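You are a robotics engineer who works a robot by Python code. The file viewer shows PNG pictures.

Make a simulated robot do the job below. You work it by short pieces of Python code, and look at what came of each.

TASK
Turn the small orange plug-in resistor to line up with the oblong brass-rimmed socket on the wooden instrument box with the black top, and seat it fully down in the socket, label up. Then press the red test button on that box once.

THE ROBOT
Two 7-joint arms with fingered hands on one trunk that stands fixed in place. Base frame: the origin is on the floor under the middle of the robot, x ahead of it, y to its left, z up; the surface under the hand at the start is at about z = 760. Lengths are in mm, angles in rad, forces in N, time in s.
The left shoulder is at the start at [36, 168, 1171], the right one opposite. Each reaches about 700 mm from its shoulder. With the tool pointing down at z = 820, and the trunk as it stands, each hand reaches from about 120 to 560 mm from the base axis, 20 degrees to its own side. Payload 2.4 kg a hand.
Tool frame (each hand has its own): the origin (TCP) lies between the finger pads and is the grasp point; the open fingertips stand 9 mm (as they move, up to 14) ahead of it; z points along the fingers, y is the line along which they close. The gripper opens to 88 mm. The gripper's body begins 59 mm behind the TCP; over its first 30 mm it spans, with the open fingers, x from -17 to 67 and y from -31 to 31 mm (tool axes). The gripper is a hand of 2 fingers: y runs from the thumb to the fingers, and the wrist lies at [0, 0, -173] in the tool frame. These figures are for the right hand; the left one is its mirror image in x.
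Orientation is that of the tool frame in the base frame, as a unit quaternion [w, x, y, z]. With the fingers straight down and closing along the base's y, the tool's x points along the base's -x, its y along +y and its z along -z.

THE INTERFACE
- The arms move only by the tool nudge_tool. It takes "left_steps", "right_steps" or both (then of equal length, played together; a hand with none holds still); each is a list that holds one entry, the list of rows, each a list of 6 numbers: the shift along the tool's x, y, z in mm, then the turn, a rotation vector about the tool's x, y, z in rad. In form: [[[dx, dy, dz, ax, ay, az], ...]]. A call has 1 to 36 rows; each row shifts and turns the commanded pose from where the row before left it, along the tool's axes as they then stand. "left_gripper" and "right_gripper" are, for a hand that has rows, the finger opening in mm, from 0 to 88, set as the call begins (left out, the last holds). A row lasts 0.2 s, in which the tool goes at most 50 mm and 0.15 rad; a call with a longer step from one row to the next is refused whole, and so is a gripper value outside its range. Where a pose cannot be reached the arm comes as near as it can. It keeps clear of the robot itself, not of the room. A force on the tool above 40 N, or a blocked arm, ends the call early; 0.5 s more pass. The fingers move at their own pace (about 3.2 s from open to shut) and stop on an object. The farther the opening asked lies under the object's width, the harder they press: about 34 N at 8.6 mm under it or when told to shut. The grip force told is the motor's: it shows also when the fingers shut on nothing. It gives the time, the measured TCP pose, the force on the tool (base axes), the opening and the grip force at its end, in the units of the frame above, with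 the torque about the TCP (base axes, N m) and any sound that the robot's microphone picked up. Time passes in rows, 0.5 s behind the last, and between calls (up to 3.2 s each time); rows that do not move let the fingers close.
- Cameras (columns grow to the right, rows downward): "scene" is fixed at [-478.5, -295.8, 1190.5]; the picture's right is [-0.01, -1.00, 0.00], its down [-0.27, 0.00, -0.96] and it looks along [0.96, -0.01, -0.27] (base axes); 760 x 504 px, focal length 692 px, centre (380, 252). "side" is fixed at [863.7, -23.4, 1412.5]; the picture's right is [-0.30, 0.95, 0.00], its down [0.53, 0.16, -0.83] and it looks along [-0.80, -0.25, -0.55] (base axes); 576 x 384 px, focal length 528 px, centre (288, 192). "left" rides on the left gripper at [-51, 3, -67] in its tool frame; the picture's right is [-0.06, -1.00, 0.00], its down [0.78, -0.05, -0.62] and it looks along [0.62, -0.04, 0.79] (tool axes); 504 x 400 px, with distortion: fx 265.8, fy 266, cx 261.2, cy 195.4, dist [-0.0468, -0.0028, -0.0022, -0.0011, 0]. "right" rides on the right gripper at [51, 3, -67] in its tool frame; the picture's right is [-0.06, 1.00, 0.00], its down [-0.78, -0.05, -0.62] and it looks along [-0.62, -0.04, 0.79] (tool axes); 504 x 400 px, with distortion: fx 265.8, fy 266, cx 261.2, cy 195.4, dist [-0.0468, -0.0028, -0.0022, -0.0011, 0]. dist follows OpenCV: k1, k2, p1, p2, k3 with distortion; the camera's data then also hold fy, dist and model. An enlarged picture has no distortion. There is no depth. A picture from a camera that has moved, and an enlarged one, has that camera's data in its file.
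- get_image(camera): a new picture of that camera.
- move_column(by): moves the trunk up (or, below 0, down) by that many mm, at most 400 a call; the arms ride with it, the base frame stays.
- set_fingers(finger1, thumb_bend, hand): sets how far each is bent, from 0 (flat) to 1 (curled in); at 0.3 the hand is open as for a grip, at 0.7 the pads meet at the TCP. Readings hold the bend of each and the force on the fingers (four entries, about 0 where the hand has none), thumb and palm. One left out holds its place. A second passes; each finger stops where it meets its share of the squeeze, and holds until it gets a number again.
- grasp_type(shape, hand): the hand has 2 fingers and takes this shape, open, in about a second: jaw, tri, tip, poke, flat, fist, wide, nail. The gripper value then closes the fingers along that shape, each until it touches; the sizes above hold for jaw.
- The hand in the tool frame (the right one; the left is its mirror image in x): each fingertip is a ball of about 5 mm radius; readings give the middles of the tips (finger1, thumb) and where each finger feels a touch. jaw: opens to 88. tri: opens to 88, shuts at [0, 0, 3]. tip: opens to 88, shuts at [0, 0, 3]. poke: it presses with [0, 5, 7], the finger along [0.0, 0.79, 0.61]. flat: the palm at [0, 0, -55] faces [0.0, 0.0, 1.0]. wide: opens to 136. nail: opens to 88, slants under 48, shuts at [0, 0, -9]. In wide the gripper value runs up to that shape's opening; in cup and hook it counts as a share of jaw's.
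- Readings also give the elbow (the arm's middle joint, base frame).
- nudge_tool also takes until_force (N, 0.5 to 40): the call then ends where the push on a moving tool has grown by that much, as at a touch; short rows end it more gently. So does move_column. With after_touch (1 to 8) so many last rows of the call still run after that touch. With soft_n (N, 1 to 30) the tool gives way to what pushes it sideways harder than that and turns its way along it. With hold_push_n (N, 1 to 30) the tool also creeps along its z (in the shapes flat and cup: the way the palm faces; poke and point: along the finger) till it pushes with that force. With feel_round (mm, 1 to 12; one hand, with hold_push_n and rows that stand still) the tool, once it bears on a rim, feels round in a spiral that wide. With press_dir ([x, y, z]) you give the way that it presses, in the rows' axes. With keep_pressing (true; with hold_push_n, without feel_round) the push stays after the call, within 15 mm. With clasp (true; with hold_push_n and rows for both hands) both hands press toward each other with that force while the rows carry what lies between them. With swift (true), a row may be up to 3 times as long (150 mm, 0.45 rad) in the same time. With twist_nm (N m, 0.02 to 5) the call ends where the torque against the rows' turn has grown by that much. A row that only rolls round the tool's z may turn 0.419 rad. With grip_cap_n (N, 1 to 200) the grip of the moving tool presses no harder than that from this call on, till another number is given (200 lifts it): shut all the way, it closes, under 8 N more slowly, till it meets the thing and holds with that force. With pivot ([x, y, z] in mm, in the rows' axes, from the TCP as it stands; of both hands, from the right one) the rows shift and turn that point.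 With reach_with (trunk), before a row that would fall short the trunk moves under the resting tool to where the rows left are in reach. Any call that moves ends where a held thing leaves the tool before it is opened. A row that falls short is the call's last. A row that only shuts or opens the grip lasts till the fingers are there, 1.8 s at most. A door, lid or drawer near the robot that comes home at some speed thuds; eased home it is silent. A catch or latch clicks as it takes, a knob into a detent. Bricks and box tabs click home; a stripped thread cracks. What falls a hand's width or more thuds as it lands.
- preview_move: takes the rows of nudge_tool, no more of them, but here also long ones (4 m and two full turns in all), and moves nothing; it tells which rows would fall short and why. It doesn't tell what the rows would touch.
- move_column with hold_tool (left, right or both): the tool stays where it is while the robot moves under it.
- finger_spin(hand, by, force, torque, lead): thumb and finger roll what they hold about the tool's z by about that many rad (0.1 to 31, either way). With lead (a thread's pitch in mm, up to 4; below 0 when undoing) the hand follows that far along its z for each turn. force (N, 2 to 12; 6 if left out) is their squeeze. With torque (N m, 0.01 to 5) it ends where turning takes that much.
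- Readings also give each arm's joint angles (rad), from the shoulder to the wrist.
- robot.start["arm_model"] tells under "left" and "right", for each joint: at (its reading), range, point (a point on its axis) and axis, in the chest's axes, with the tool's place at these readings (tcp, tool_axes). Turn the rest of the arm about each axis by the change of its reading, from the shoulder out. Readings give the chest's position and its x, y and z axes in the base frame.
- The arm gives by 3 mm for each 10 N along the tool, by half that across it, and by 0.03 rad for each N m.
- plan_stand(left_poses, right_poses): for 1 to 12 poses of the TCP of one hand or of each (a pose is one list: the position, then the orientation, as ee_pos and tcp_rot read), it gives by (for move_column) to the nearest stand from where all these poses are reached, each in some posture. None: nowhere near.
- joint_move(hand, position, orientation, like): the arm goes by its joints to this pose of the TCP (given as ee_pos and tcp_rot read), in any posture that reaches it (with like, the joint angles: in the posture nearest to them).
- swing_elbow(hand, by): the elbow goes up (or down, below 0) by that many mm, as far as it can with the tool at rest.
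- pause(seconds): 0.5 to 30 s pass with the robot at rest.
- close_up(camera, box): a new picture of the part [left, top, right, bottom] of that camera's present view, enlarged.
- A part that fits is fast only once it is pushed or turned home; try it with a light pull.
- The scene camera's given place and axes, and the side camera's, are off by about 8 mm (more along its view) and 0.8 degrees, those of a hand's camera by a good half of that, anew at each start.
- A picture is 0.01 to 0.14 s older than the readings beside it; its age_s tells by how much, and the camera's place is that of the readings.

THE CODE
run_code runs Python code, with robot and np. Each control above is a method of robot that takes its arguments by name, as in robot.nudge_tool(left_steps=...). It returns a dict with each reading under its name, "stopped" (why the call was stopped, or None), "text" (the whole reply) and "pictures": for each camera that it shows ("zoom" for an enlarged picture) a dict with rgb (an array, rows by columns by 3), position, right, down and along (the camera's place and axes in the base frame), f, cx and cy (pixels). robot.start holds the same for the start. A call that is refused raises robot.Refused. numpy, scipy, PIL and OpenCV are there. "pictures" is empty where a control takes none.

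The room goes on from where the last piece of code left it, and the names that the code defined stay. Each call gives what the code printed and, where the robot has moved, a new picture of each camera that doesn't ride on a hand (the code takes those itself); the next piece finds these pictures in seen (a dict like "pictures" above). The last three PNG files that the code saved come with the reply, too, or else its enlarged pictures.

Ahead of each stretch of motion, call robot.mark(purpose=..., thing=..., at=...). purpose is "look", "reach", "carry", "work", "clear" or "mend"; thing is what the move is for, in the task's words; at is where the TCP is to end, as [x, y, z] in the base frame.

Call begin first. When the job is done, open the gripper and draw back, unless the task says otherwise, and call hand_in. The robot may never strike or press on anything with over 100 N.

Request:
begin()

```text
The code runs in /workdir/runs/start0.
clock: 0.0
left_ee_pos: [357.9, -17.6, 1142.4]
left_tcp_rot: [0.0, -0.001, 1.0, 0.001]
left_force: [1.0, 0.0, 0.2]
left_moment: [0.0, 0.04, 0.0]
left_opening: 88.0
left_gripper_force: 0.1
left_shape: jaw
left_bend: [0.3, 0.3]
left_finger forces: [0.0, 0.0, 0.1, 0.0, 0.0, 0.0]
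left_fingertips: [[0.2, 49.1, 2.8], [-0.5, -50.6, 2.6]]
left_joint angles: [1.728, 0.227, -1.143, 1.639, -1.44, 2.009, -0.108]
left_elbow: [301.9, 201.7, 1208.0]
right_ee_pos: [281.9, -384.6, 1136.0]
right_tcp_rot: [-0.001, 0.0, 1.0, 0.001]
right_force: [0.4, -0.5, -0.2]
right_moment: [0.03, 0.02, -0.02]
right_opening: 87.8
right_gripper_force: 0.0
right_shape: jaw
right_bend: [0.3, 0.3]
right_finger forces: [0.1, 0.1, 0.0, 0.0, 0.0, 0.1]
right_fingertips: [[0.5, 49.0, 4.4], [-0.3, -49.6, 3.0]]
right_joint angles: [0.377, 1.906, -0.056, 1.874, 1.96, -1.724, -1.302]
right_elbow: [36.2, -426.5, 1262.8]
trunk travel left (down, up): [-401.0, 449.0]
chest position: [20.5, -2.0, 1172.0]
chest axes: [[0.9978, 0.0005, -0.0659], [-0.0004, 1.0, 0.0016], [0.0659, -0.0016, 0.9978]]
at 0 s; pictures: scene, side
```

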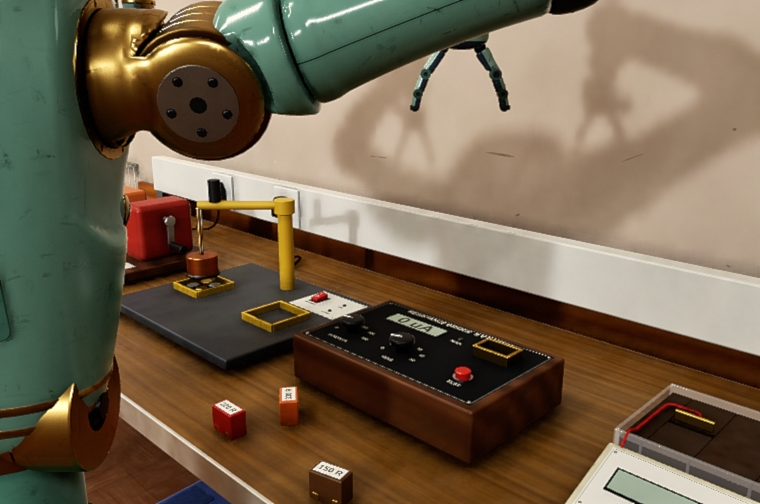

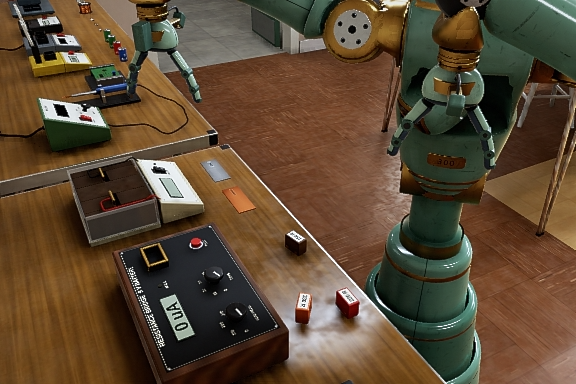

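```python
from PIL import Image
import json
def save(p,name,scale=1):
    im=Image.fromarray(np.asarray(p['rgb']).astype('uint8'))
    if scale!=1: im=im.resize((int(im.width*scale),int(im.height*scale)),Image.LANCZOS)
    im.save(name)
def info(p): return {k:v for k,v in p.items() if k!='rgb'}, np.asarray(p['rgb']).shape
print(robot.start.keys())
print(robot.start['arm_model'])
Z={}
for n,c,b in [('sc_res','scene',[240,370,340,440]),('sc_sock','scene',[435,320,545,400]),('sd_res','side',[270,280,340,335])]:
    r=robot.close_up(camera=c,box=b); Z[n]=r['pictures']['zoom']; print(info(Z[n])); save(Z[n],n+'.png')
```

```text
dict_keys(['stopped', 'text', 'clock', 'left_ee_pos', 'left_tcp_rot', 'left_force', 'left_moment', 'left_opening', 'left_gripper_force', 'left_shape', 'left_bend', 'left_finger forces', 'left_fingertips', 'left_joint angles', 'left_elbow', 'right_ee_pos', 'right_tcp_rot', 'right_force', 'right_moment', 'right_opening', 'right_gripper_force', 'right_shape', 'right_bend', 'right_finger forces', 'right_fingertips', 'right_joint angles', 'right_elbow', 'trunk travel left (down, up)', 'chest position', 'chest axes', 'pictures', 'arm_model'])
{'left': {'at': [1.72753, 0.22689, -1.14371, 1.63904, -1.43937, 2.0087, -0.10821], 'range': [[-1.15192, 2.96706], [-0.40143, 2.56563], [-2.56563, 2.56563], [0.03491, 2.51327], [-2.86234, 2.86234], [-2.00713, 2.00713], [-3.00197, 3.00197]], 'point': [[16.6, 105.6, 0.1], [16.6, 169.7, 0.0], [94.7, 188.0, 12.5], [280.5, 206.2, 53.9], [312.7, 138.9, 93.4], [324.6, -13.8, 166.6], [328.4, -13.9, 111.7]], 'axis': [[-0.0001, -1.0, 0.0016], [-0.1589, 0.0016, 0.9873], [-0.962, -0.225, -0.1544], [0.2365, -0.405, -0.8832], [-0.0702, 0.8995, -0.4313], [0.9917, 0.1095, 0.0669], [-0.0675, 0.0017, 0.9977]], 'slides': [False, False, False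, False, False, False, False], 'tcp': [336.3, -14.1, -6.1], 'tool_axes': [[-0.9977, -0.0015, -0.0675], [-0.0014, 1.0, -0.0018], [0.0675, -0.0017, -0.9977]]}, 'right': {'at': [0.37734, 1.90607, -0.05498, 1.87413, 1.95948, -1.72404, -1.30167], 'range': [[-1.15192, 2.96706], [-0.40143, 2.56563], [-2.56563, 2.56563], [0.03491, 2.51327], [-2.86234, 2.86234], [-2.00713, 2.00713], [-3.00197, 3.00197]], 'point': [[16.6, -101.8, 0.4], [16.6, -165.9, 0.5], [6.7, -242.5, 25.4], [9.5, -421.6, 92.4], [89.2, -425.3, 120.3], [248.7, -380.4, 157.0], [252.4, -380.5, 102.1]], 'axis': [[-0.0001, -1.0, 0.0016], [-0.9286, -0.0005, -0.371], [-0.1222, -0.9438, 0.3071], [-0.2987, 0.3301, 0.8954], [0.9398, 0.265, 0.2158], [0.2668, -0.9635, 0.021], [0.0676, -0.003, -0.9977]], 'slides': [False, False, False, False, False, False, False], 'tcp': [260.4, -380.9, -15.7], 'tool_axes': [[-0.9977, -0.0017, -0.0676], [-0.0015, 1.0, -0.0031], [0.0676, -0.003, -0.9977]]}}
({'position': array([-478.5, -295.8, 1190.5]), 'right': array([-0.0078, -1.    ,  0.    ]), 'down': array([-0.2748,  0.0022, -0.9615]), 'along': array([ 0.9615, -0.0075, -0.2748]), 'f': 4985.0, 'cx': 1028.0, 'cy': -849.6, 'age_s': 0.038}, (504, 760, 3))
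({'position': array([-478.5, -295.8, 1190.5]), 'right': array([-0.0078, -1.    ,  0.    ]), 'down': array([-0.2748,  0.0022, -0.9615]), 'along': array([ 0.9615, -0.0075, -0.2748]), 'f': 4361.9, 'cx': -313.0, 'cy': -428.4, 'age_s': 0.038}, (504, 760, 3))
({'position': array([ 863.7,  -23.4, 1412.5]), 'right': array([-0.2985,  0.9544,  0.    ]), 'down': array([ 0.5261,  0.1646, -0.8344]), 'along': array([-0.7963, -0.2491, -0.5512]), 'f': 3683.0, 'cx': 169.3, 'cy': -614.4, 'age_s': 0.017}, (384, 576, 3))
at 0 s; pictures: sc_res.png, sc_sock.png, sd_res.png
```

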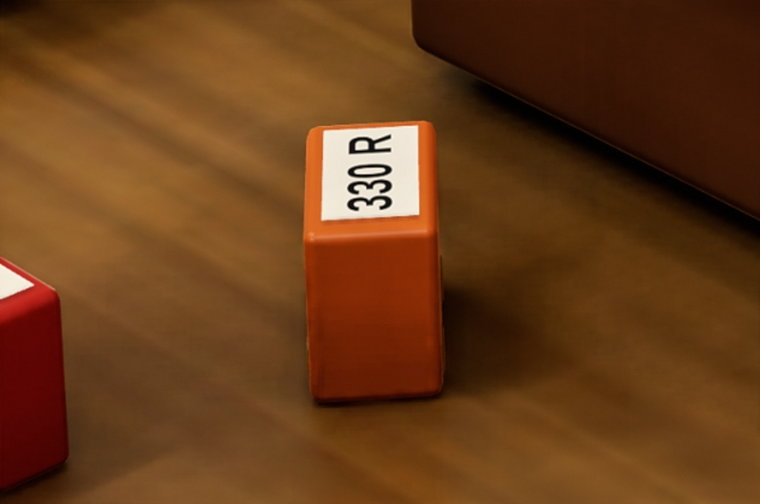

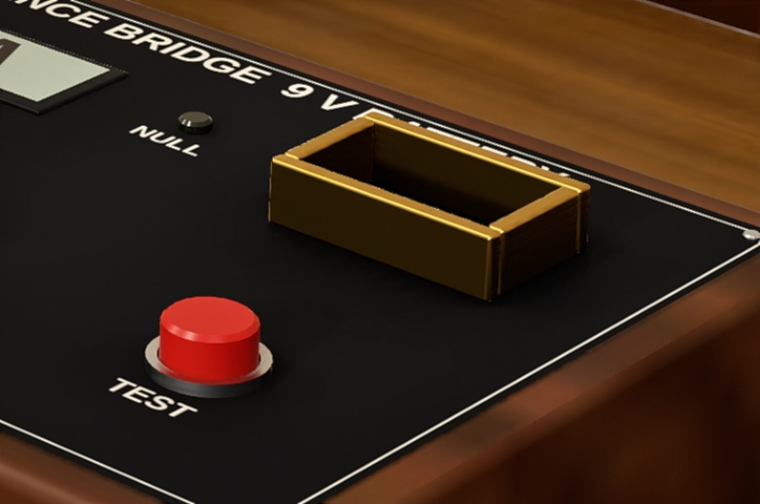

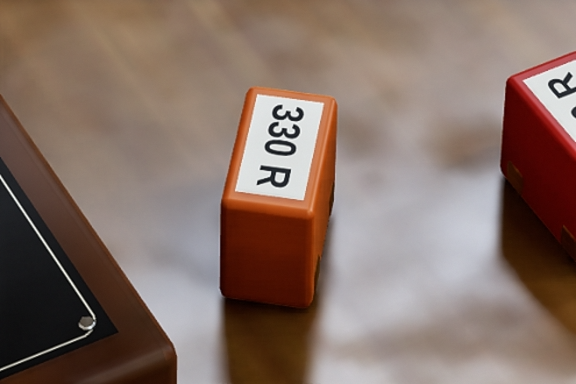

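```python
for n,c,b in [('sd_sock','side',[130,225,220,285])]:
    r=robot.close_up(camera=c,box=b); Z[n]=r['pictures']['zoom']; print(info(Z[n])); save(Z[n],n+'.png')
for c in ['left','right']:
    r=robot.get_image(camera=c); Z[c+'0']=r['pictures'][c]; print(info(Z[c+'0'])); save(Z[c+'0'],c+'0.png',2)
```

```text
({'position': array([ 863.7,  -23.4, 1412.5]), 'right': array([-0.2985,  0.9544,  0.    ]), 'down': array([ 0.5261,  0.1646, -0.8344]), 'along': array([-0.7963, -0.2491, -0.5512]), 'f': 3376.1, 'cx': 1011.2, 'cy': -211.2, 'age_s': 0.017}, (384, 576, 3))
({'position': array([ 408.9,  -15.1, 1209. ]), 'right': array([ 0.0633, -0.998 , -0.0017]), 'down': array([-0.7828, -0.0507,  0.6202]), 'along': array([-0.619 , -0.0379, -0.7844]), 'f': 265.8, 'cx': 261.2, 'cy': 195.4, 'fy': 266.0, 'dist': array([-0.0468, -0.0028, -0.0022, -0.0011,  0.    ]), 'model': 'radial', 'age_s': 0.044}, (400, 504, 3))
({'position': array([ 231.7, -382.1, 1203.9]), 'right': array([0.0596, 0.9982, 0.0025]), 'down': array([ 0.7852, -0.0484,  0.6174]), 'along': array([ 0.6164, -0.0348, -0.7866]), 'f': 265.8, 'cx': 261.2, 'cy': 195.4, 'fy': 266.0, 'dist': array([-0.0468, -0.0028, -0.0022, -0.0011,  0.    ]), 'model': 'radial', 'age_s': 0.049}, (400, 504, 3))
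at 0 s; pictures: sd_sock.png, left0.png, right0.png
```

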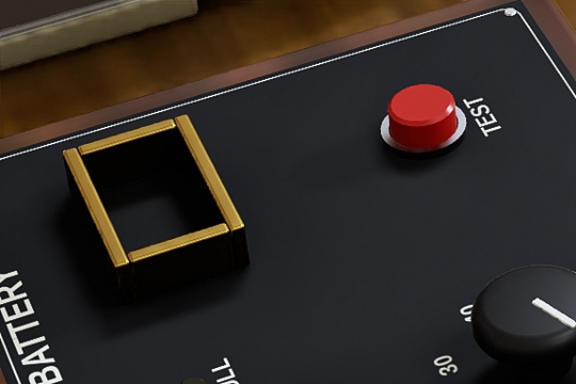

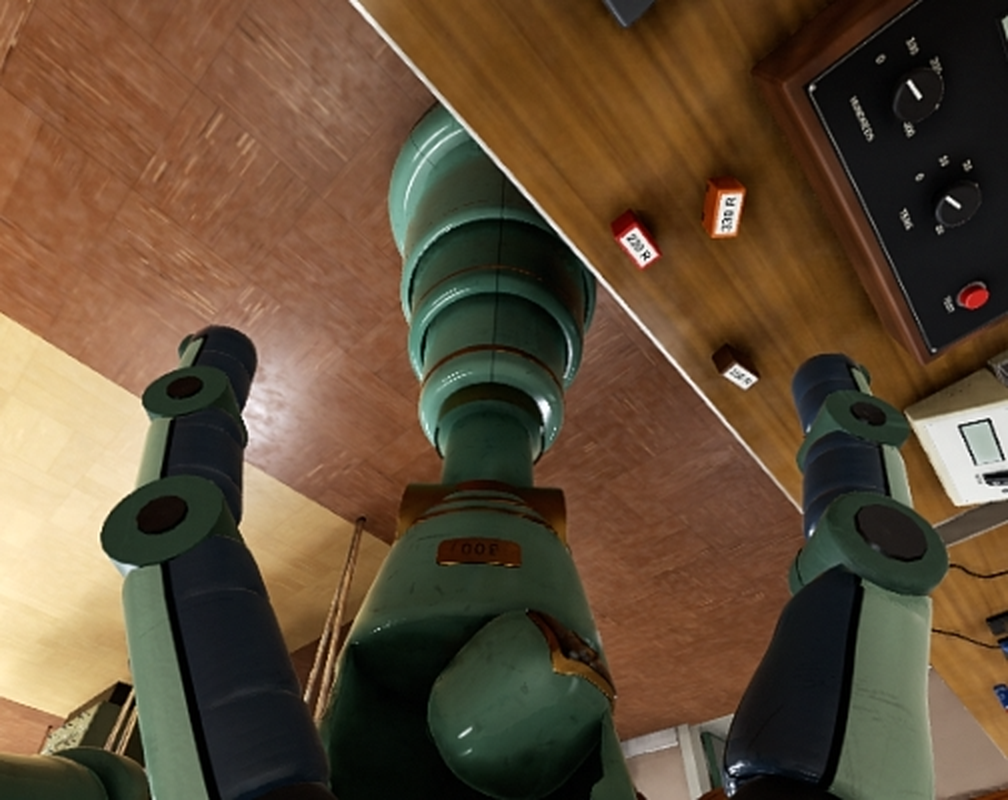

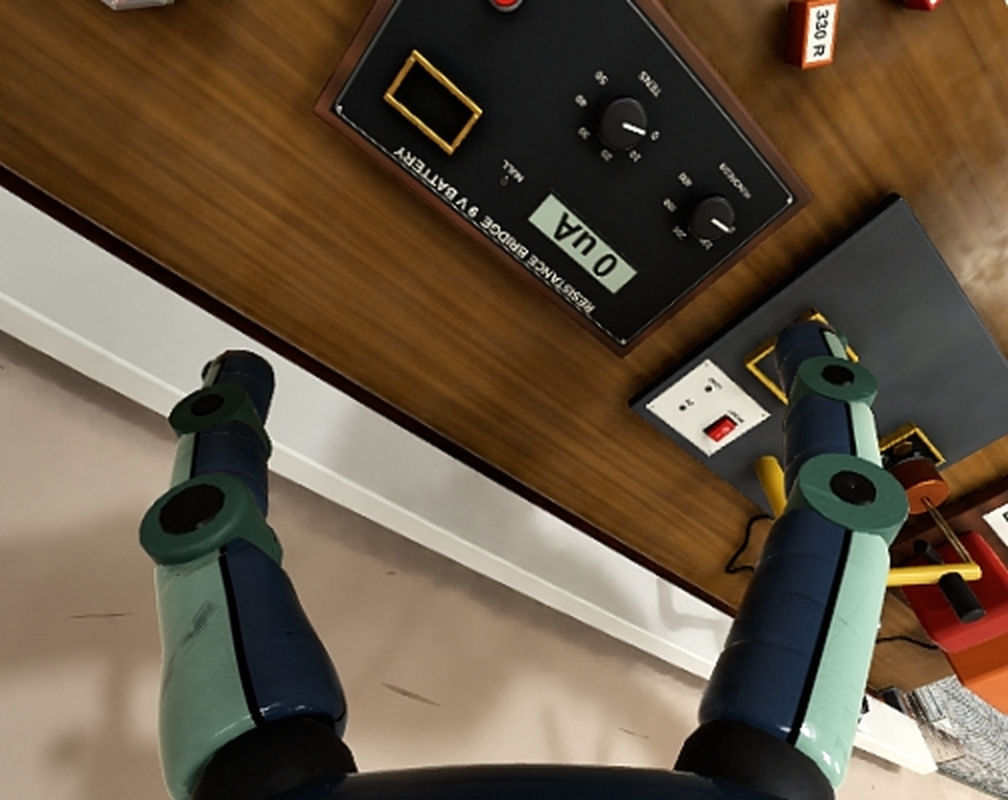

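```python
for n,c,b in [('r_sock','right',[175,0,285,87]),('r_res','right',[365,0,450,67]),('l_res','left',[320,70,405,137])]:
    r=robot.close_up(camera=c,box=b); Z[n]=r['pictures']['zoom']; print(info(Z[n])); save(Z[n],n+'.png',2)
```

```text
({'position': array([ 231.7, -382.1, 1203.9]), 'right': array([0.0596, 0.9982, 0.0025]), 'down': array([ 0.7852, -0.0484,  0.6174]), 'along': array([ 0.6164, -0.0348, -0.7866]), 'f': 1145.4, 'cx': 389.7, 'cy': 864.9, 'age_s': 0.049}, (396, 504, 3))
({'position': array([ 231.7, -382.1, 1203.9]), 'right': array([0.0596, 0.9982, 0.0025]), 'down': array([ 0.7852, -0.0484,  0.6174]), 'along': array([ 0.6164, -0.0348, -0.7866]), 'f': 1384.6, 'cx': -546.0, 'cy': 1074.5, 'age_s': 0.049}, (396, 504, 3))
({'position': array([ 408.9,  -15.1, 1209. ]), 'right': array([ 0.0633, -0.998 , -0.0017]), 'down': array([-0.7828, -0.0507,  0.6202]), 'along': array([-0.619 , -0.0379, -0.7844]), 'f': 1507.9, 'cx': -334.6, 'cy': 727.3, 'age_s': 0.044}, (396, 504, 3))
at 0 s; pictures: r_sock.png, r_res.png, l_res.png
```

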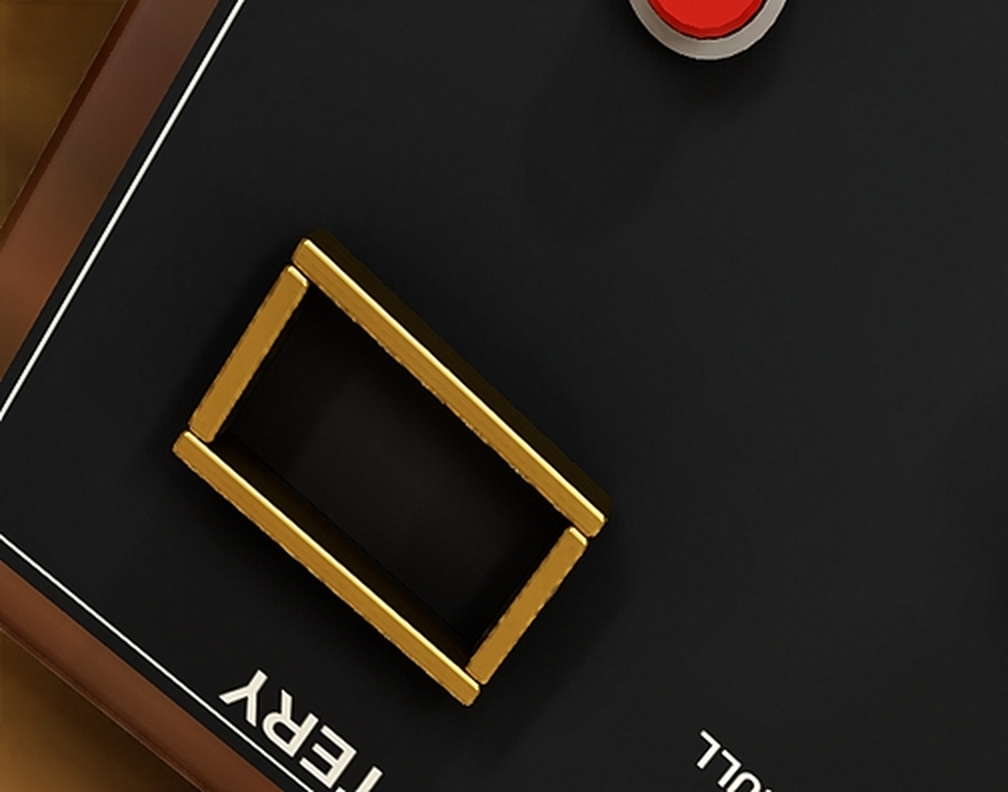

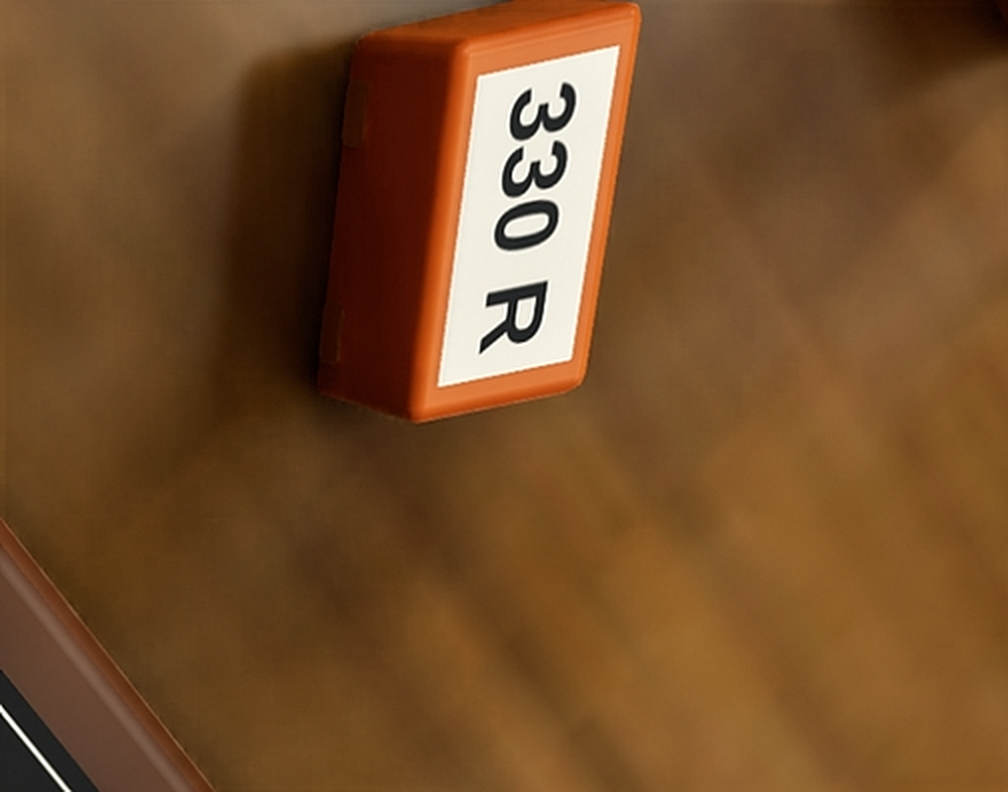

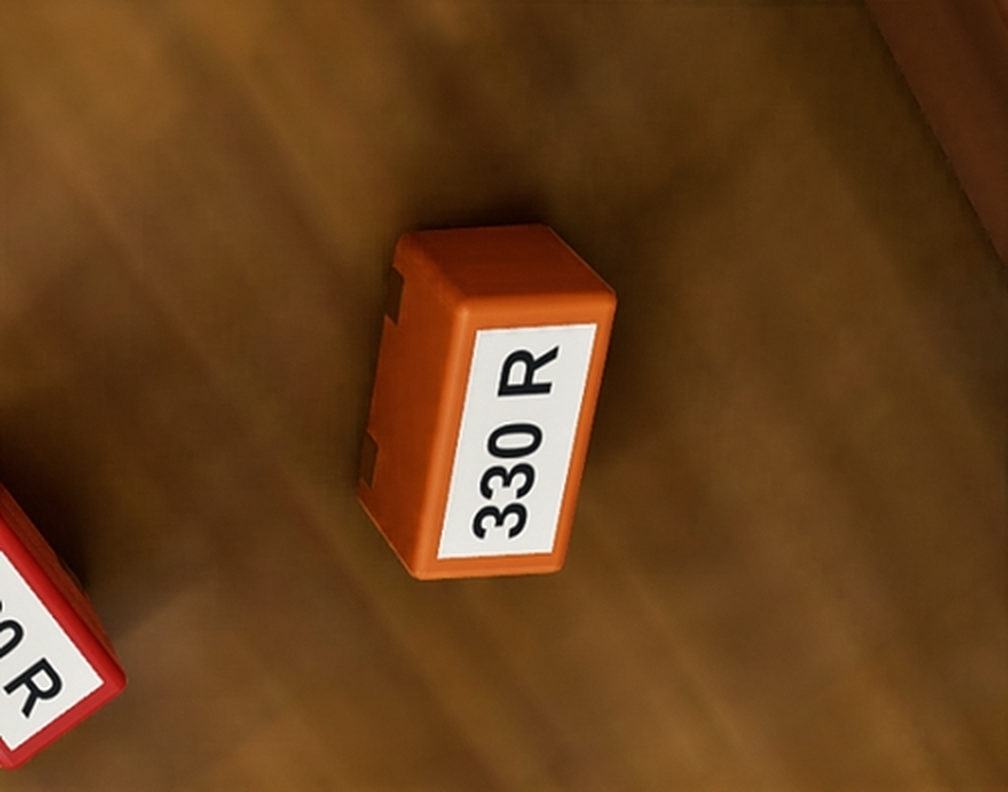

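```python
import cv2
from scipy.spatial.transform import Rotation as Rot
from scipy.optimize import least_squares
np.set_printoptions(precision=3,suppress=True,linewidth=150)
def camR(p): return np.array([p['right'],p['down'],p['along']]).T
def ray(p,uv):
    u,v=uv
    if 'dist' in p and p['dist'] is not None:
        K=np.array([[p['f'],0,p['cx']],[0,p['fy'],p['cy']],[0,0,1]])
        x,y=cv2.undistortPoints(np.array([[[u,v]]],float),K,np.array(p['dist'])).ravel()
    else: x,y=(u-p['cx'])/p['f'],(v-p['cy'])/p['f']
    d=camR(p)@np.array([x,y,1]); return np.array(p['position'],float),d/np.linalg.norm(d)
def onz(p,uv,z):
    o,d=ray(p,uv); return o+d*(z-o[2])/d[2]
def tri(obs):
    A=np.zeros((3,3));b=np.zeros(3);rs=[ray(p,uv) for p,uv in obs]
    for o,d in rs:
        M=np.eye(3)-np.outer(d,d);A+=M;b+=M@o
    X=np.linalg.solve(A,b)
    return X,np.array([np.linalg.norm(np.cross(X-o,d)) for o,d in rs])
def proj(p,X):
    c=camR(p).T@(np.array(X,float)-p['position'])
    if 'dist' in p and p['dist'] is not None:
        K=np.array([[p['f'],0,p['cx']],[0,p['fy'],p['cy']],[0,0,1]])
        return cv2.projectPoints(c[None],np.zeros(3),np.zeros(3),K,np.array(p['dist']))[0].ravel()
    return np.array([p['cx']+p['f']*c[0]/c[2],p['cy']+p['f']*c[1]/c[2]])
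h=lambda a,b:(a/2,b/2)
OBS={
'A':[('sc_res',(419,214)),('sd_res',(257,94)),('r_res',h(478,75)),('l_res',h(552,552))],
'B':[('sc_res',(322,220)),('sd_res',(324,103)),('r_res',h(620,45)),('l_res',h(438,558))],
'C':[('sc_res',(324,130)),('sd_res',(303,200)),('r_res',h(571,360)),('l_res',h(477,330))],
'D':[('sc_res',(417,125)),('sd_res',(235,191)),('r_res',h(438,387)),('l_res',h(597,323))],
'S1':[('sc_sock',(492,239)),('sd_sock',(187,115)),('r_sock',h(306,237))],
'S2':[('sc_sock',(271,157)),('sd_sock',(246,226)),('r_sock',h(607,519))],
'S3':[('sc_sock',(373,112)),('sd_sock',(115,267)),('r_sock',h(470,706))],
'S4':[('sc_sock',(591,184)),('sd_sock',(63,151)),('r_sock',h(172,450))],
'Btn':[('sc_sock',(210,316)),('sd_sock',(422,102)),('left0',h(975,297))],
}
for k,o in OBS.items():
    print(k,*tri([(Z[n],uv) for n,uv in o]))
for k in 'ABCD':
    print(k,*tri([(Z[n],uv) for n,uv in OBS[k][2:]]))
```

```text
A [ 255.223 -196.917  797.44 ] [6.023 5.06  3.291 1.468]
B [ 253.411 -181.165  797.452] [6.135 5.133 3.35  1.417]
C [ 284.846 -177.326  797.509] [6.285 4.948 3.376 1.511]
D [ 286.689 -192.97   797.427] [6.161 5.012 3.304 1.492]
S1 [ 259.823 -445.609  848.039] [5.363 4.602 0.93 ]
S2 [ 295.475 -409.5    848.567] [5.684 5.157 1.018]
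S3 [ 318.844 -432.882  848.015] [5.619 4.439 1.504]
S4 [ 283.114 -468.733  848.435] [5.437 4.42  1.194]
Btn [ 236.272 -389.855  844.395] [5.968 4.587 2.582]
A [ 253.747 -196.762  794.369] [1.867 1.867]
B [ 251.856 -180.901  794.416] [1.87 1.87]
C [ 283.509 -176.87   794.37 ] [1.892 1.892]
D [ 285.457 -192.699  794.451] [1.93 1.93]
at 0 s; pictures: none, as the robot has not moved
```

```python
for n,c,b in [('sc_box','scene',[280,285,580,480]),('sd_box','side',[85,210,345,384]),('r_box','right',[150,0,420,212])]:
    r=robot.close_up(camera=c,box=b); Z[n]=r['pictures']['zoom']; save(Z[n],n+'.png',2)
```

```text
at 0 s; pictures: sc_box.png, sd_box.png, r_box.png
```

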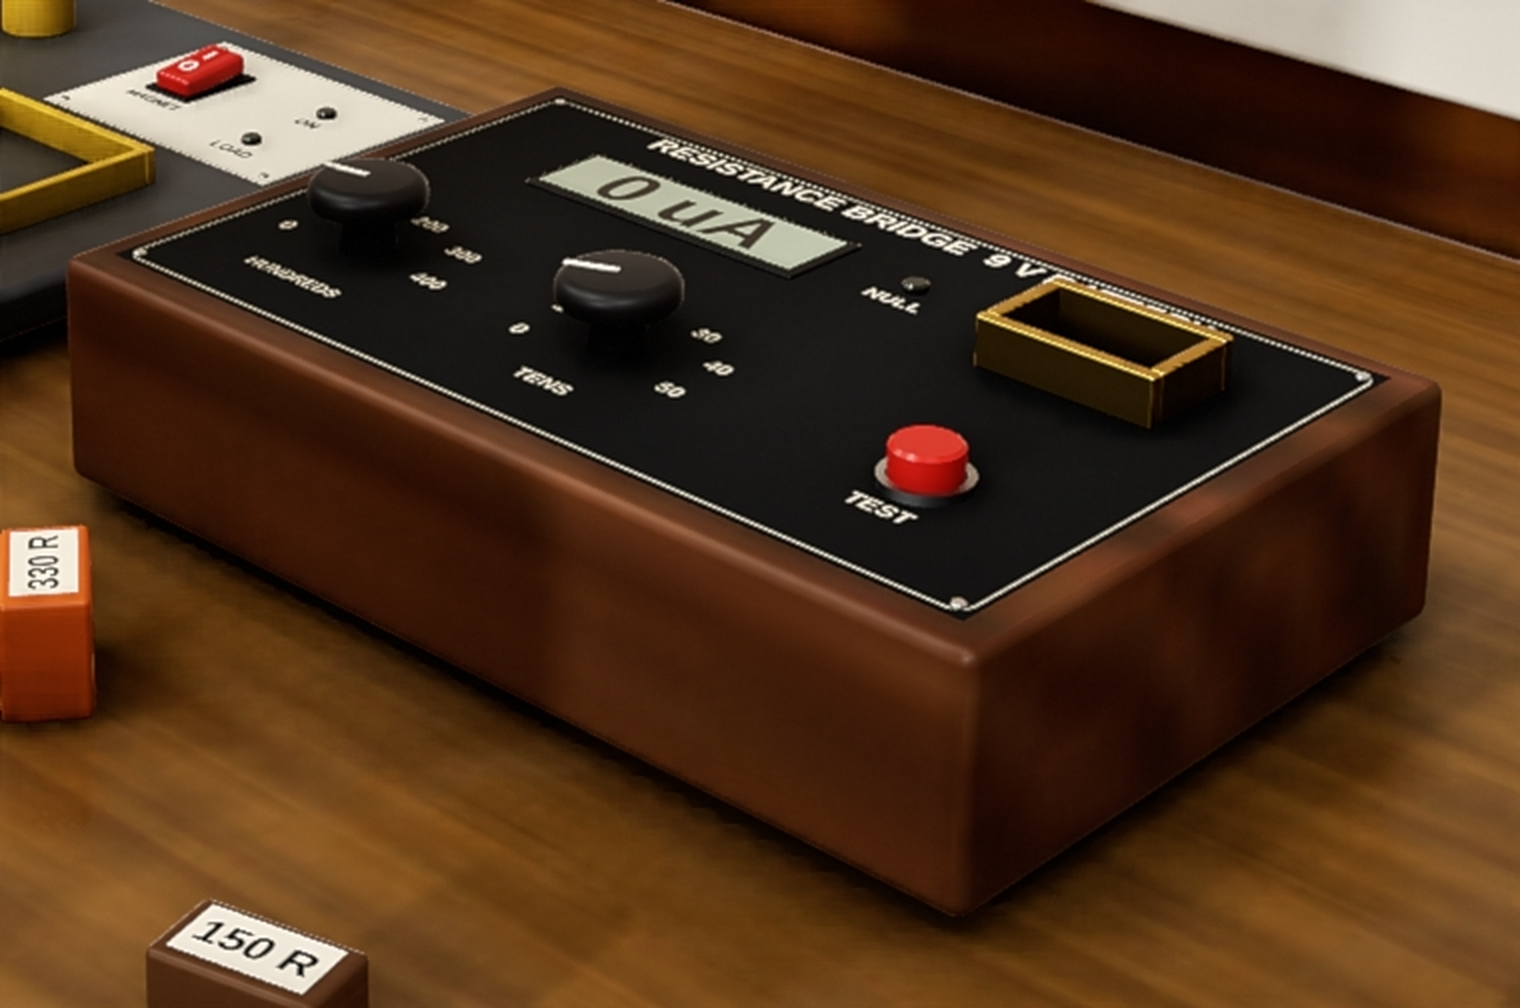

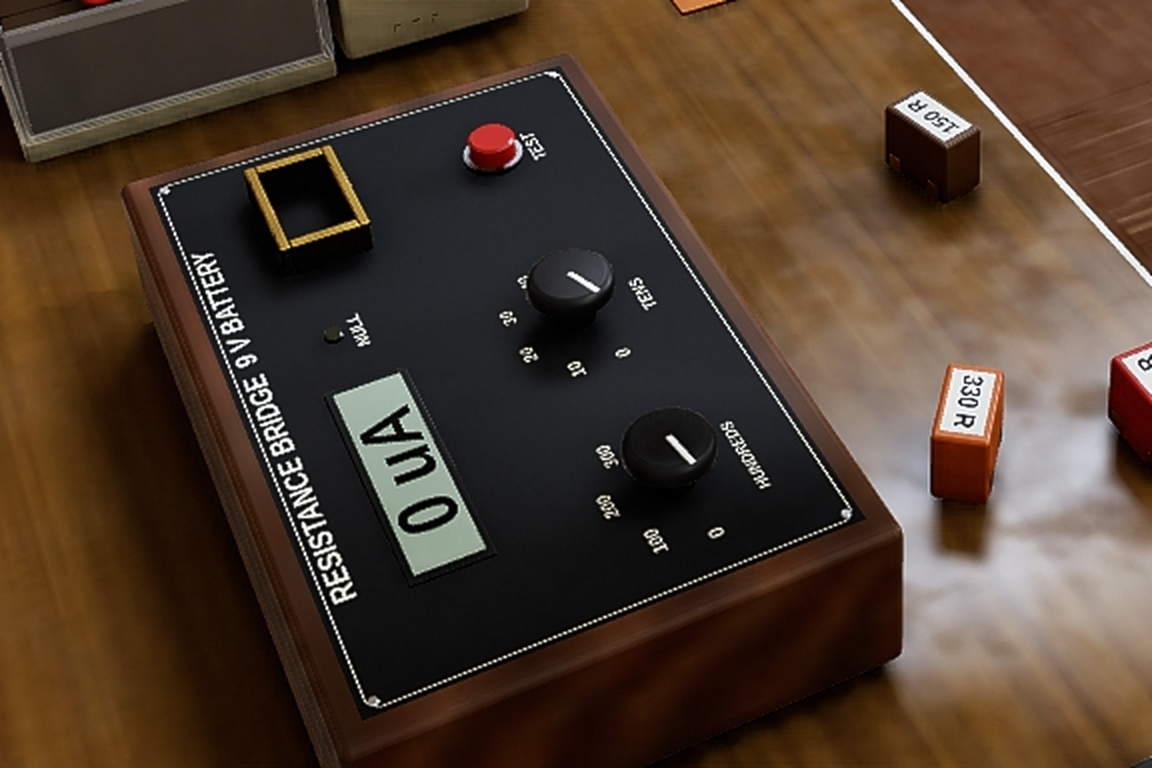

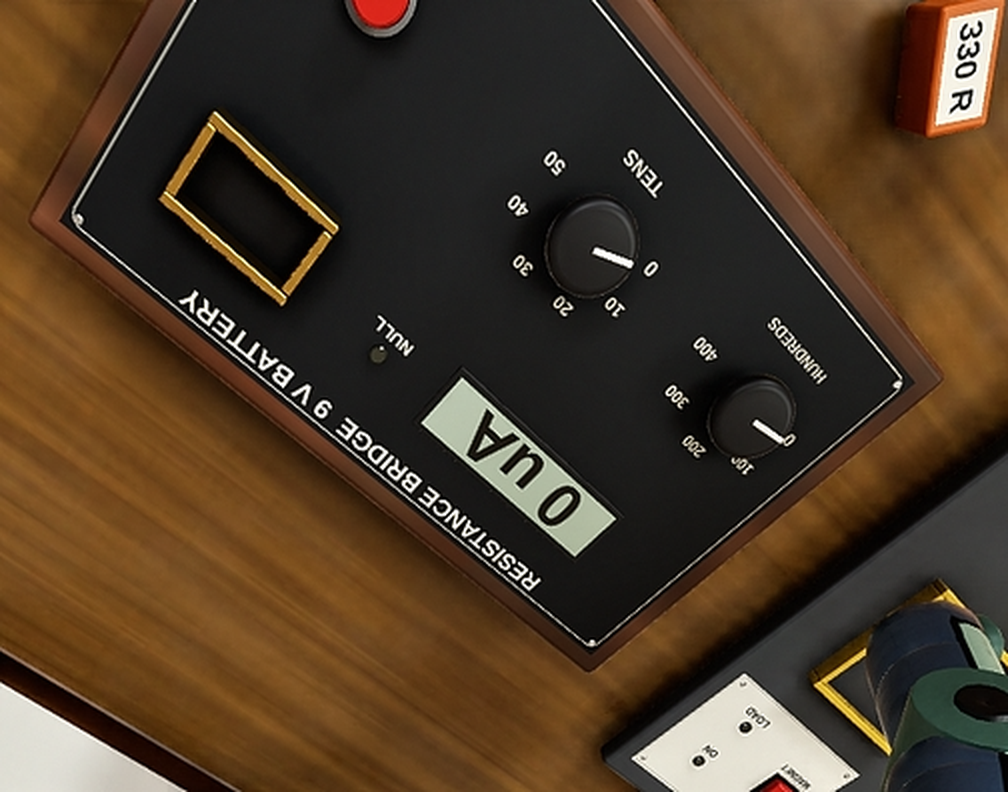

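```python
OBS.update({
'W1':[('sc_box',h(958,603)),('sd_box',h(554,74)),('left0',h(933,350))],
'W2':[('sc_box',h(139,252)),('sd_box',h(846,514)),('r_box',h(897,384)),('left0',h(813,89))],
'W3':[('sc_box',h(560,101)),('sd_box',h(373,701)),('r_box',h(592,643))],
'W4':[('sc_box',h(1362,376)),('sd_box',h(164,190)),('r_box',h(78,219))],
'D1':[('sc_box',h(790,269)),('sd_box',h(400,372)),('r_box',h(463,377))],
'D2':[('sc_box',h(539,179)),('sd_box',h(486,548)),('r_box',h(616,518))],
'D3':[('sc_box',h(598,156)),('sd_box',h(415,576)),('r_box',h(576,556))],
'D4':[('sc_box',h(849,243)),('sd_box',h(333,396)),('r_box',h(422,423))],
'Led':[('sc_box',h(915,284)),('sd_box',h(333,334)),('r_box',h(378,354))],
})
def camof(n): return 'scene' if n.startswith('sc') else 'side' if n.startswith('sd') else 'left' if n.startswith('l') else 'right'
CAMS=['scene','side','left','right']
CAL={c:np.zeros(6) for c in CAMS}
def corr(p,e):
    q={k:v for k,v in p.items()}; R=camR(p)
    q['position']=np.array(p['position'])+R@e[:3]; R2=R@Rot.from_rotvec(e[3:]).as_matrix()
    q['right'],q['down'],q['along']=R2.T; return q
def C(n): return corr(Z[n],CAL[camof(n)])
def bundle():
    keys=list(OBS); X0=np.array([tri([(Z[n],uv) for n,uv in OBS[k]])[0] for k in keys])
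    def res(x):
        E={c:x[6*i:6*i+6] for i,c in enumerate(CAMS)}; X=dict(zip(keys,x[24:].reshape(-1,3))); r=[]
        cc={n:corr(Z[n],E[camof(n)]) for n in {n for k in keys for n,_ in OBS[k]}}
        for k in keys:
            for n,uv in OBS[k]: r+=list((proj(cc[n],X[k])-uv)/(1.5 if k[0]=='S' else 0.8))
        for c in CAMS:
            s=1 if c in('scene','side') else .55
            r+=list(E[c][:3]/(np.array([4,4,7])*s))+list(E[c][3:]/(0.008*s))
        for g in (['W1','W2','W3','W4'],['S1','S2','S3','S4'],list('ABCD')):
            z=np.array([X[k][2] for k in g]); r+=list((z-z.mean())/0.2)
        return np.array(r)
    s=least_squares(res,np.r_[np.zeros(24),X0.ravel()],x_scale='jac')
    for i,c in enumerate(CAMS): CAL[c]=s.x[6*i:6*i+6]; print(c,CAL[c])
    print('cost',s.cost,len(s.fun))
    return dict(zip(keys,s.x[24:].reshape(-1,3)))
P=bundle()
for k in P: print(k,P[k])
zt=P['A'][2]
# heights
def height_at(n,uv,xy):
    o,d=ray(C(n),uv); t=np.dot(np.array(xy)-o[:2],d[:2])/np.dot(d[:2],d[:2]); return o+d*t
print('sock base',height_at('sc_sock',(490,301),P['S1'][:2]),height_at('sc_sock',(269,222),P['S2'][:2]))
for uv in [h(455,300),h(617,290),h(563,573),h(415,580)]: print('top',onz(C('l_res'),uv,zt-1))
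m=(P['A']+P['B'])/2; u=(P['D']-P['A']);u/=np.linalg.norm(u)
print('res base',height_at('sc_res',(378,401),(m-4*u)[:2]), height_at('sd_res',(266,304),((P['C']+P['D'])/2+4*u)[:2]))
for uv in [h(309,281),h(571,526),h(467,668),h(212,441)]: print('inner',onz(C('r_sock'),uv,P['S1'][2]))
```

```text
scene [-0.905  1.457 -1.856 -0.004 -0.005 -0.003]
side [-3.344  0.263  2.916  0.001 -0.002 -0.003]
left [-0.645  0.647  0.92  -0.002  0.001  0.001]
right [ 0.204  0.977  0.67  -0.002 -0.002 -0.001]
cost 9.79798253126091 154
A [ 253.998 -197.157  795.53 ]
B [ 252.086 -181.435  795.497]
C [ 283.559 -177.553  795.516]
D [ 285.496 -193.166  795.482]
S1 [ 261.065 -445.767  846.208]
S2 [ 296.714 -409.468  846.416]
S3 [ 320.17  -432.798  846.223]
S4 [ 284.575 -468.875  846.389]
Btn [ 234.232 -390.492  843.358]
W1 [ 178.313 -390.69   833.447]
W2 [ 365.99  -201.413  833.429]
W3 [ 478.197 -312.497  833.458]
W4 [ 290.809 -501.734  833.391]
D1 [ 352.639 -369.275  834.498]
D2 [ 415.18  -305.891  834.362]
D3 [ 432.195 -322.265  834.398]
D4 [ 369.749 -385.96   834.42 ]
Led [ 342.591 -400.555  834.56 ]
sock base [ 261.002 -446.078  833.498] [ 296.696 -409.59   833.106]
top [ 287.07  -173.656  794.53 ]
top [ 289.739 -194.967  794.53 ]
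top [ 250.633 -200.205  794.53 ]
top [ 248.283 -179.479  794.53 ]
res base [ 249.087 -189.888  764.127] [ 288.389 -184.467  764.467]
inner [ 266.039 -446.32   846.208]
inner [ 297.258 -415.031  846.208]
inner [ 314.861 -432.317  846.208]
inner [ 283.78  -463.16   846.208]
at 0 s; pictures: none, as the robot has not moved
```

```python
def Rq(q): return Rot.from_quat([q[1],q[2],q[3],q[0]])
def qR(R): x,y,z,w=R.as_quat(); return [w,x,y,z]
DOWN=Rot.from_matrix(np.diag([-1.,1,-1]))
def Ryaw(deg): return Rot.from_euler('z',deg,degrees=True)*DOWN
def pose(r): return np.array(r['right_ee_pos'],float),Rq(r['right_tcp_rot'])
def rows_of(p0,R0,poses):
    rows=[]
    for p,R in poses:
        rows.append([float(v) for v in np.r_[R0.inv().apply(np.array(p)-p0),(R0.inv()*R).as_rotvec()]]); p0,R0=np.array(p,float),R
    return rows
def ease(n): 
    t=np.arange(1,n+1)/n; return t*t*(3-2*t)
def bez(pts,s):
    pts=[np.array(p,float) for p in pts]
    while len(pts)>1: pts=[a*(1-s)+b*s for a,b in zip(pts,pts[1:])]
    return pts[0]
def path(pts,R0,R1,n):
    w=(R0.inv()*R1).as_rotvec()
    return [(bez(pts,s),R0*Rot.from_rotvec(w*s)) for s in ease(n)]
def show(r):
    p,R=pose(r); print('t',r['clock'],'stopped',r['stopped'],'pos',p,'rpy',(R*DOWN.inv()).as_euler('xyz',degrees=True))
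    for k in ['force','moment','opening','gripper_force','fingertips','finger forces','joint angles','elbow']: print('  ',k,r.get('right_'+k))
    for k in r:
        if k not in robot.start: print('  EXTRA',k,r[k])
RC=np.mean([P[k] for k in 'ABCD'],0); SC=np.mean([P['S%d'%i] for i in (1,2,3,4)],0)
d=P['D']+P['C']-P['A']-P['B']; ryaw=np.degrees(np.arctan2(d[1],d[0]))
d=P['W2']+P['W3']-P['W1']-P['W4']; syaw=np.degrees(np.arctan2(d[1],d[0]))
print(RC,ryaw,SC,syaw)
last=robot.start
p0,R0=pose(last)
seq=[([RC[0],RC[1],850],Ryaw(ryaw)),([RC[0],RC[1],790],Ryaw(ryaw)),([RC[0],RC[1],915],Ryaw(ryaw)),([SC[0],SC[1],915],Ryaw(syaw)),([SC[0],SC[1],858],Ryaw(syaw)),([SC[0],SC[1],900],Ryaw(syaw)),([234,-390,890],Ryaw(syaw)),([234,-390,845],Ryaw(syaw))]
print(robot.preview_move(right_steps=[rows_of(p0,R0,seq)])['text'])
r=robot.close_up(camera='side',box=[110,20,230,110]); save(r['pictures']['zoom'],'a.png',2)
r=robot.close_up(camera='scene',box=[395,30,530,120]); save(r['pictures']['zoom'],'b.png',1.5)
```

```text
[ 268.785 -187.328  795.506] 7.126598918595589 [ 290.631 -439.227  846.309] 45.262397667134465
every row is in reach
right fingertips at the last pose, as now bent (base frame): [[197.0, -355.0, 842.0], [267.0, -424.0, 844.0]]
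at 0 s; pictures: scene, side, a.png, b.png
```

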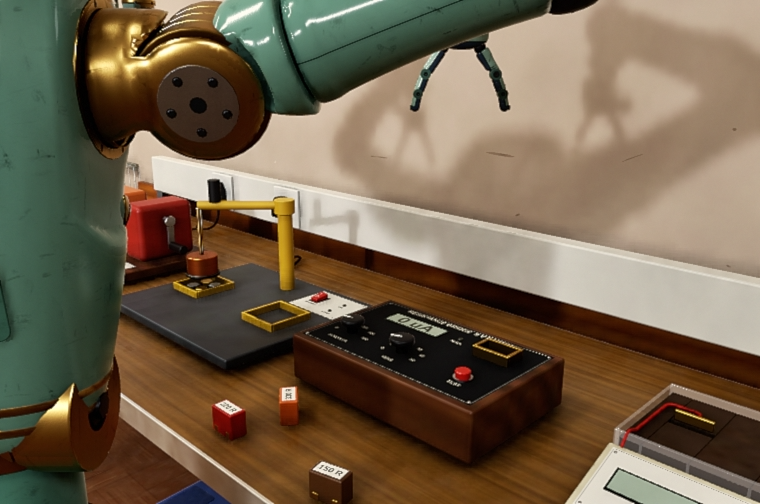

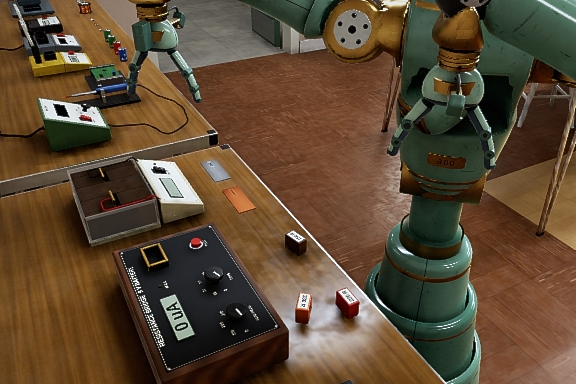

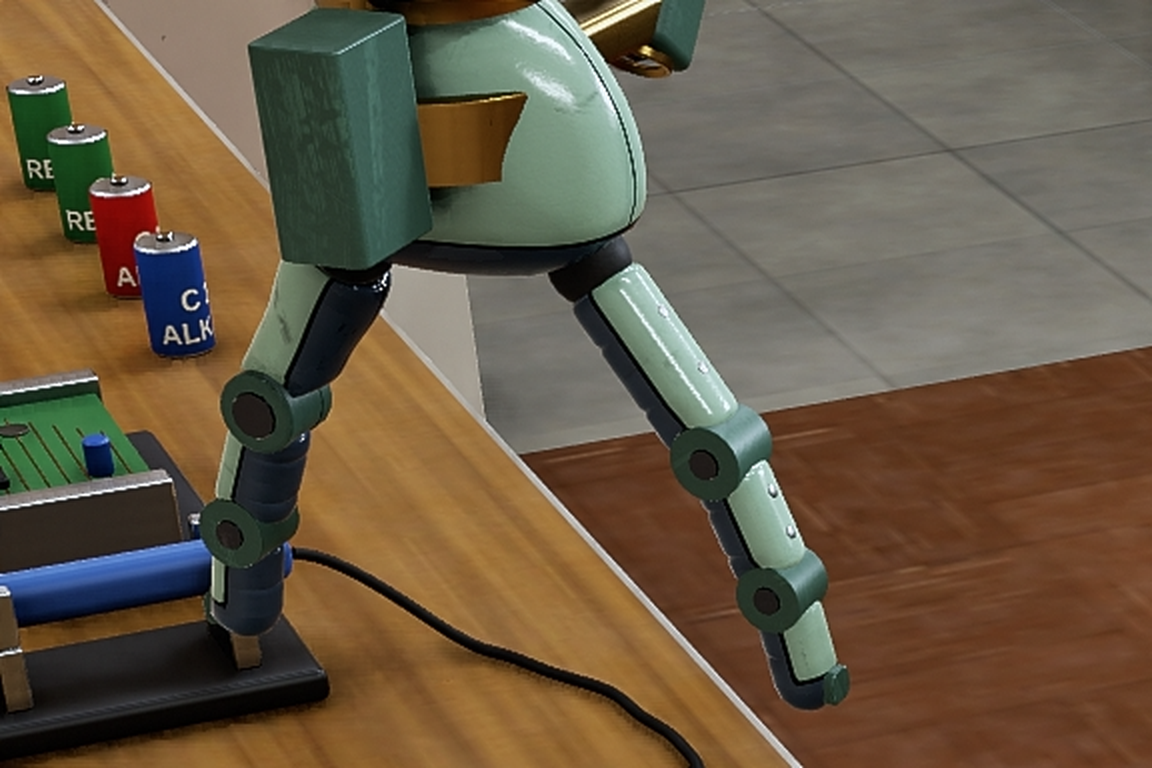

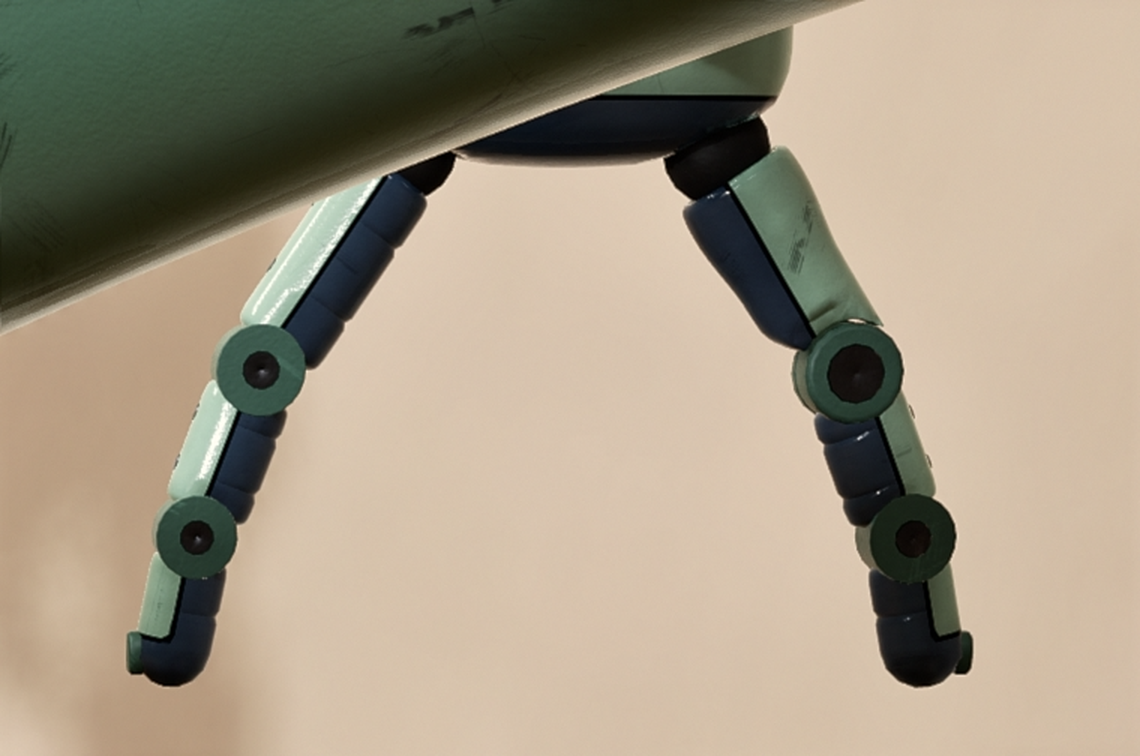

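```python
tgt=np.array([RC[0],RC[1],835.])
robot.mark(purpose='reach',thing='small orange plug-in resistor',at=[float(RC[0]),float(RC[1]),793.])
p0,R0=pose(last)
ps=path([p0,[RC[0],RC[1],985],tgt],R0,Ryaw(ryaw),15)
last=robot.nudge_tool(right_steps=[rows_of(p0,R0,ps)],right_gripper=44); CMD=ps[-1]; show(last)
print(last['text'])
r=robot.get_image(camera='right'); Z['right1']=r['pictures']['right']; save(Z['right1'],'a.png',2)
print([proj(C('right1'),P[k])*2 for k in 'ABCD'])
```

```text
t 4.2 stopped None pos [ 267.3 -189.7  835.4] rpy [0.014 0.229 7.224]
   force [0.2, 0.7, -0.2]
   moment [-0.01, -0.01, 0.0]
   opening 43.7
   gripper_force 0.0
   fingertips [[-0.1, 27.0, 3.4], [-0.4, -27.5, 2.5]]
   finger forces [0.0, 0.1, 0.0, 0.0, 0.0, 0.0]
   joint angles [-1.154, 2.51, 0.325, 2.231, 1.051, -0.606, -0.012]
   elbow [254.5, -320.6, 1223.7]
  EXTRA right joints allow a turn about the tool's z of [2.967, -2.967]
clock: 4.2
left_ee_pos: [357.8, -17.6, 1142.2]
left_tcp_rot: [0.0, -0.001, 1.0, 0.001]
left_force: [-0.2, 0.2, -0.3]
left_moment: [-0.04, 0.0, 0.02]
left_opening: 88.0
left_gripper_force: 0.0
left_shape: jaw
left_bend: [0.3, 0.3]
left_finger forces: [0.0, 0.0, 0.0, 0.0, 0.0, 0.1]
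left_fingertips: [[0.2, 49.1, 2.8], [-0.5, -50.6, 2.6]]
left_joint angles: [1.731, 0.223, -1.143, 1.639, -1.436, 2.011, -0.103]
left_elbow: [301.6, 204.6, 1206.6]
right_ee_pos: [267.3, -189.7, 835.4]
right_tcp_rot: [-0.002, -0.063, 0.998, 0.0]
right_force: [0.2, 0.7, -0.2]
right_moment: [-0.01, -0.01, 0.0]
right_opening: 43.7
right_gripper_force: 0.0
right_shape: jaw
right_bend: [0.5, 0.5]
right_finger forces: [0.0, 0.1, 0.0, 0.0, 0.0, 0.0]
right_fingertips: [[-0.1, 27.0, 3.4], [-0.4, -27.5, 2.5]]
right_joint angles: [-1.154, 2.51, 0.325, 2.231, 1.051, -0.606, -0.012]
right_elbow: [254.5, -320.6, 1223.7]
right joints allow a turn about the tool's z of: [2.967, -2.967]
trunk travel left (down, up): [-401.0, 449.0]
chest position: [21.6, -0.3, 1170.1]
chest axes: [[0.9978, 0.0001, -0.067], [0.0, 1.0, 0.0009], [0.067, -0.0009, 0.9978]]
[array([492.623, 201.463]), array([571.229, 196.863]), array([572.065, 331.636]), array([505.791, 335.   ])]
at 4 s; pictures: scene, side, a.png
```

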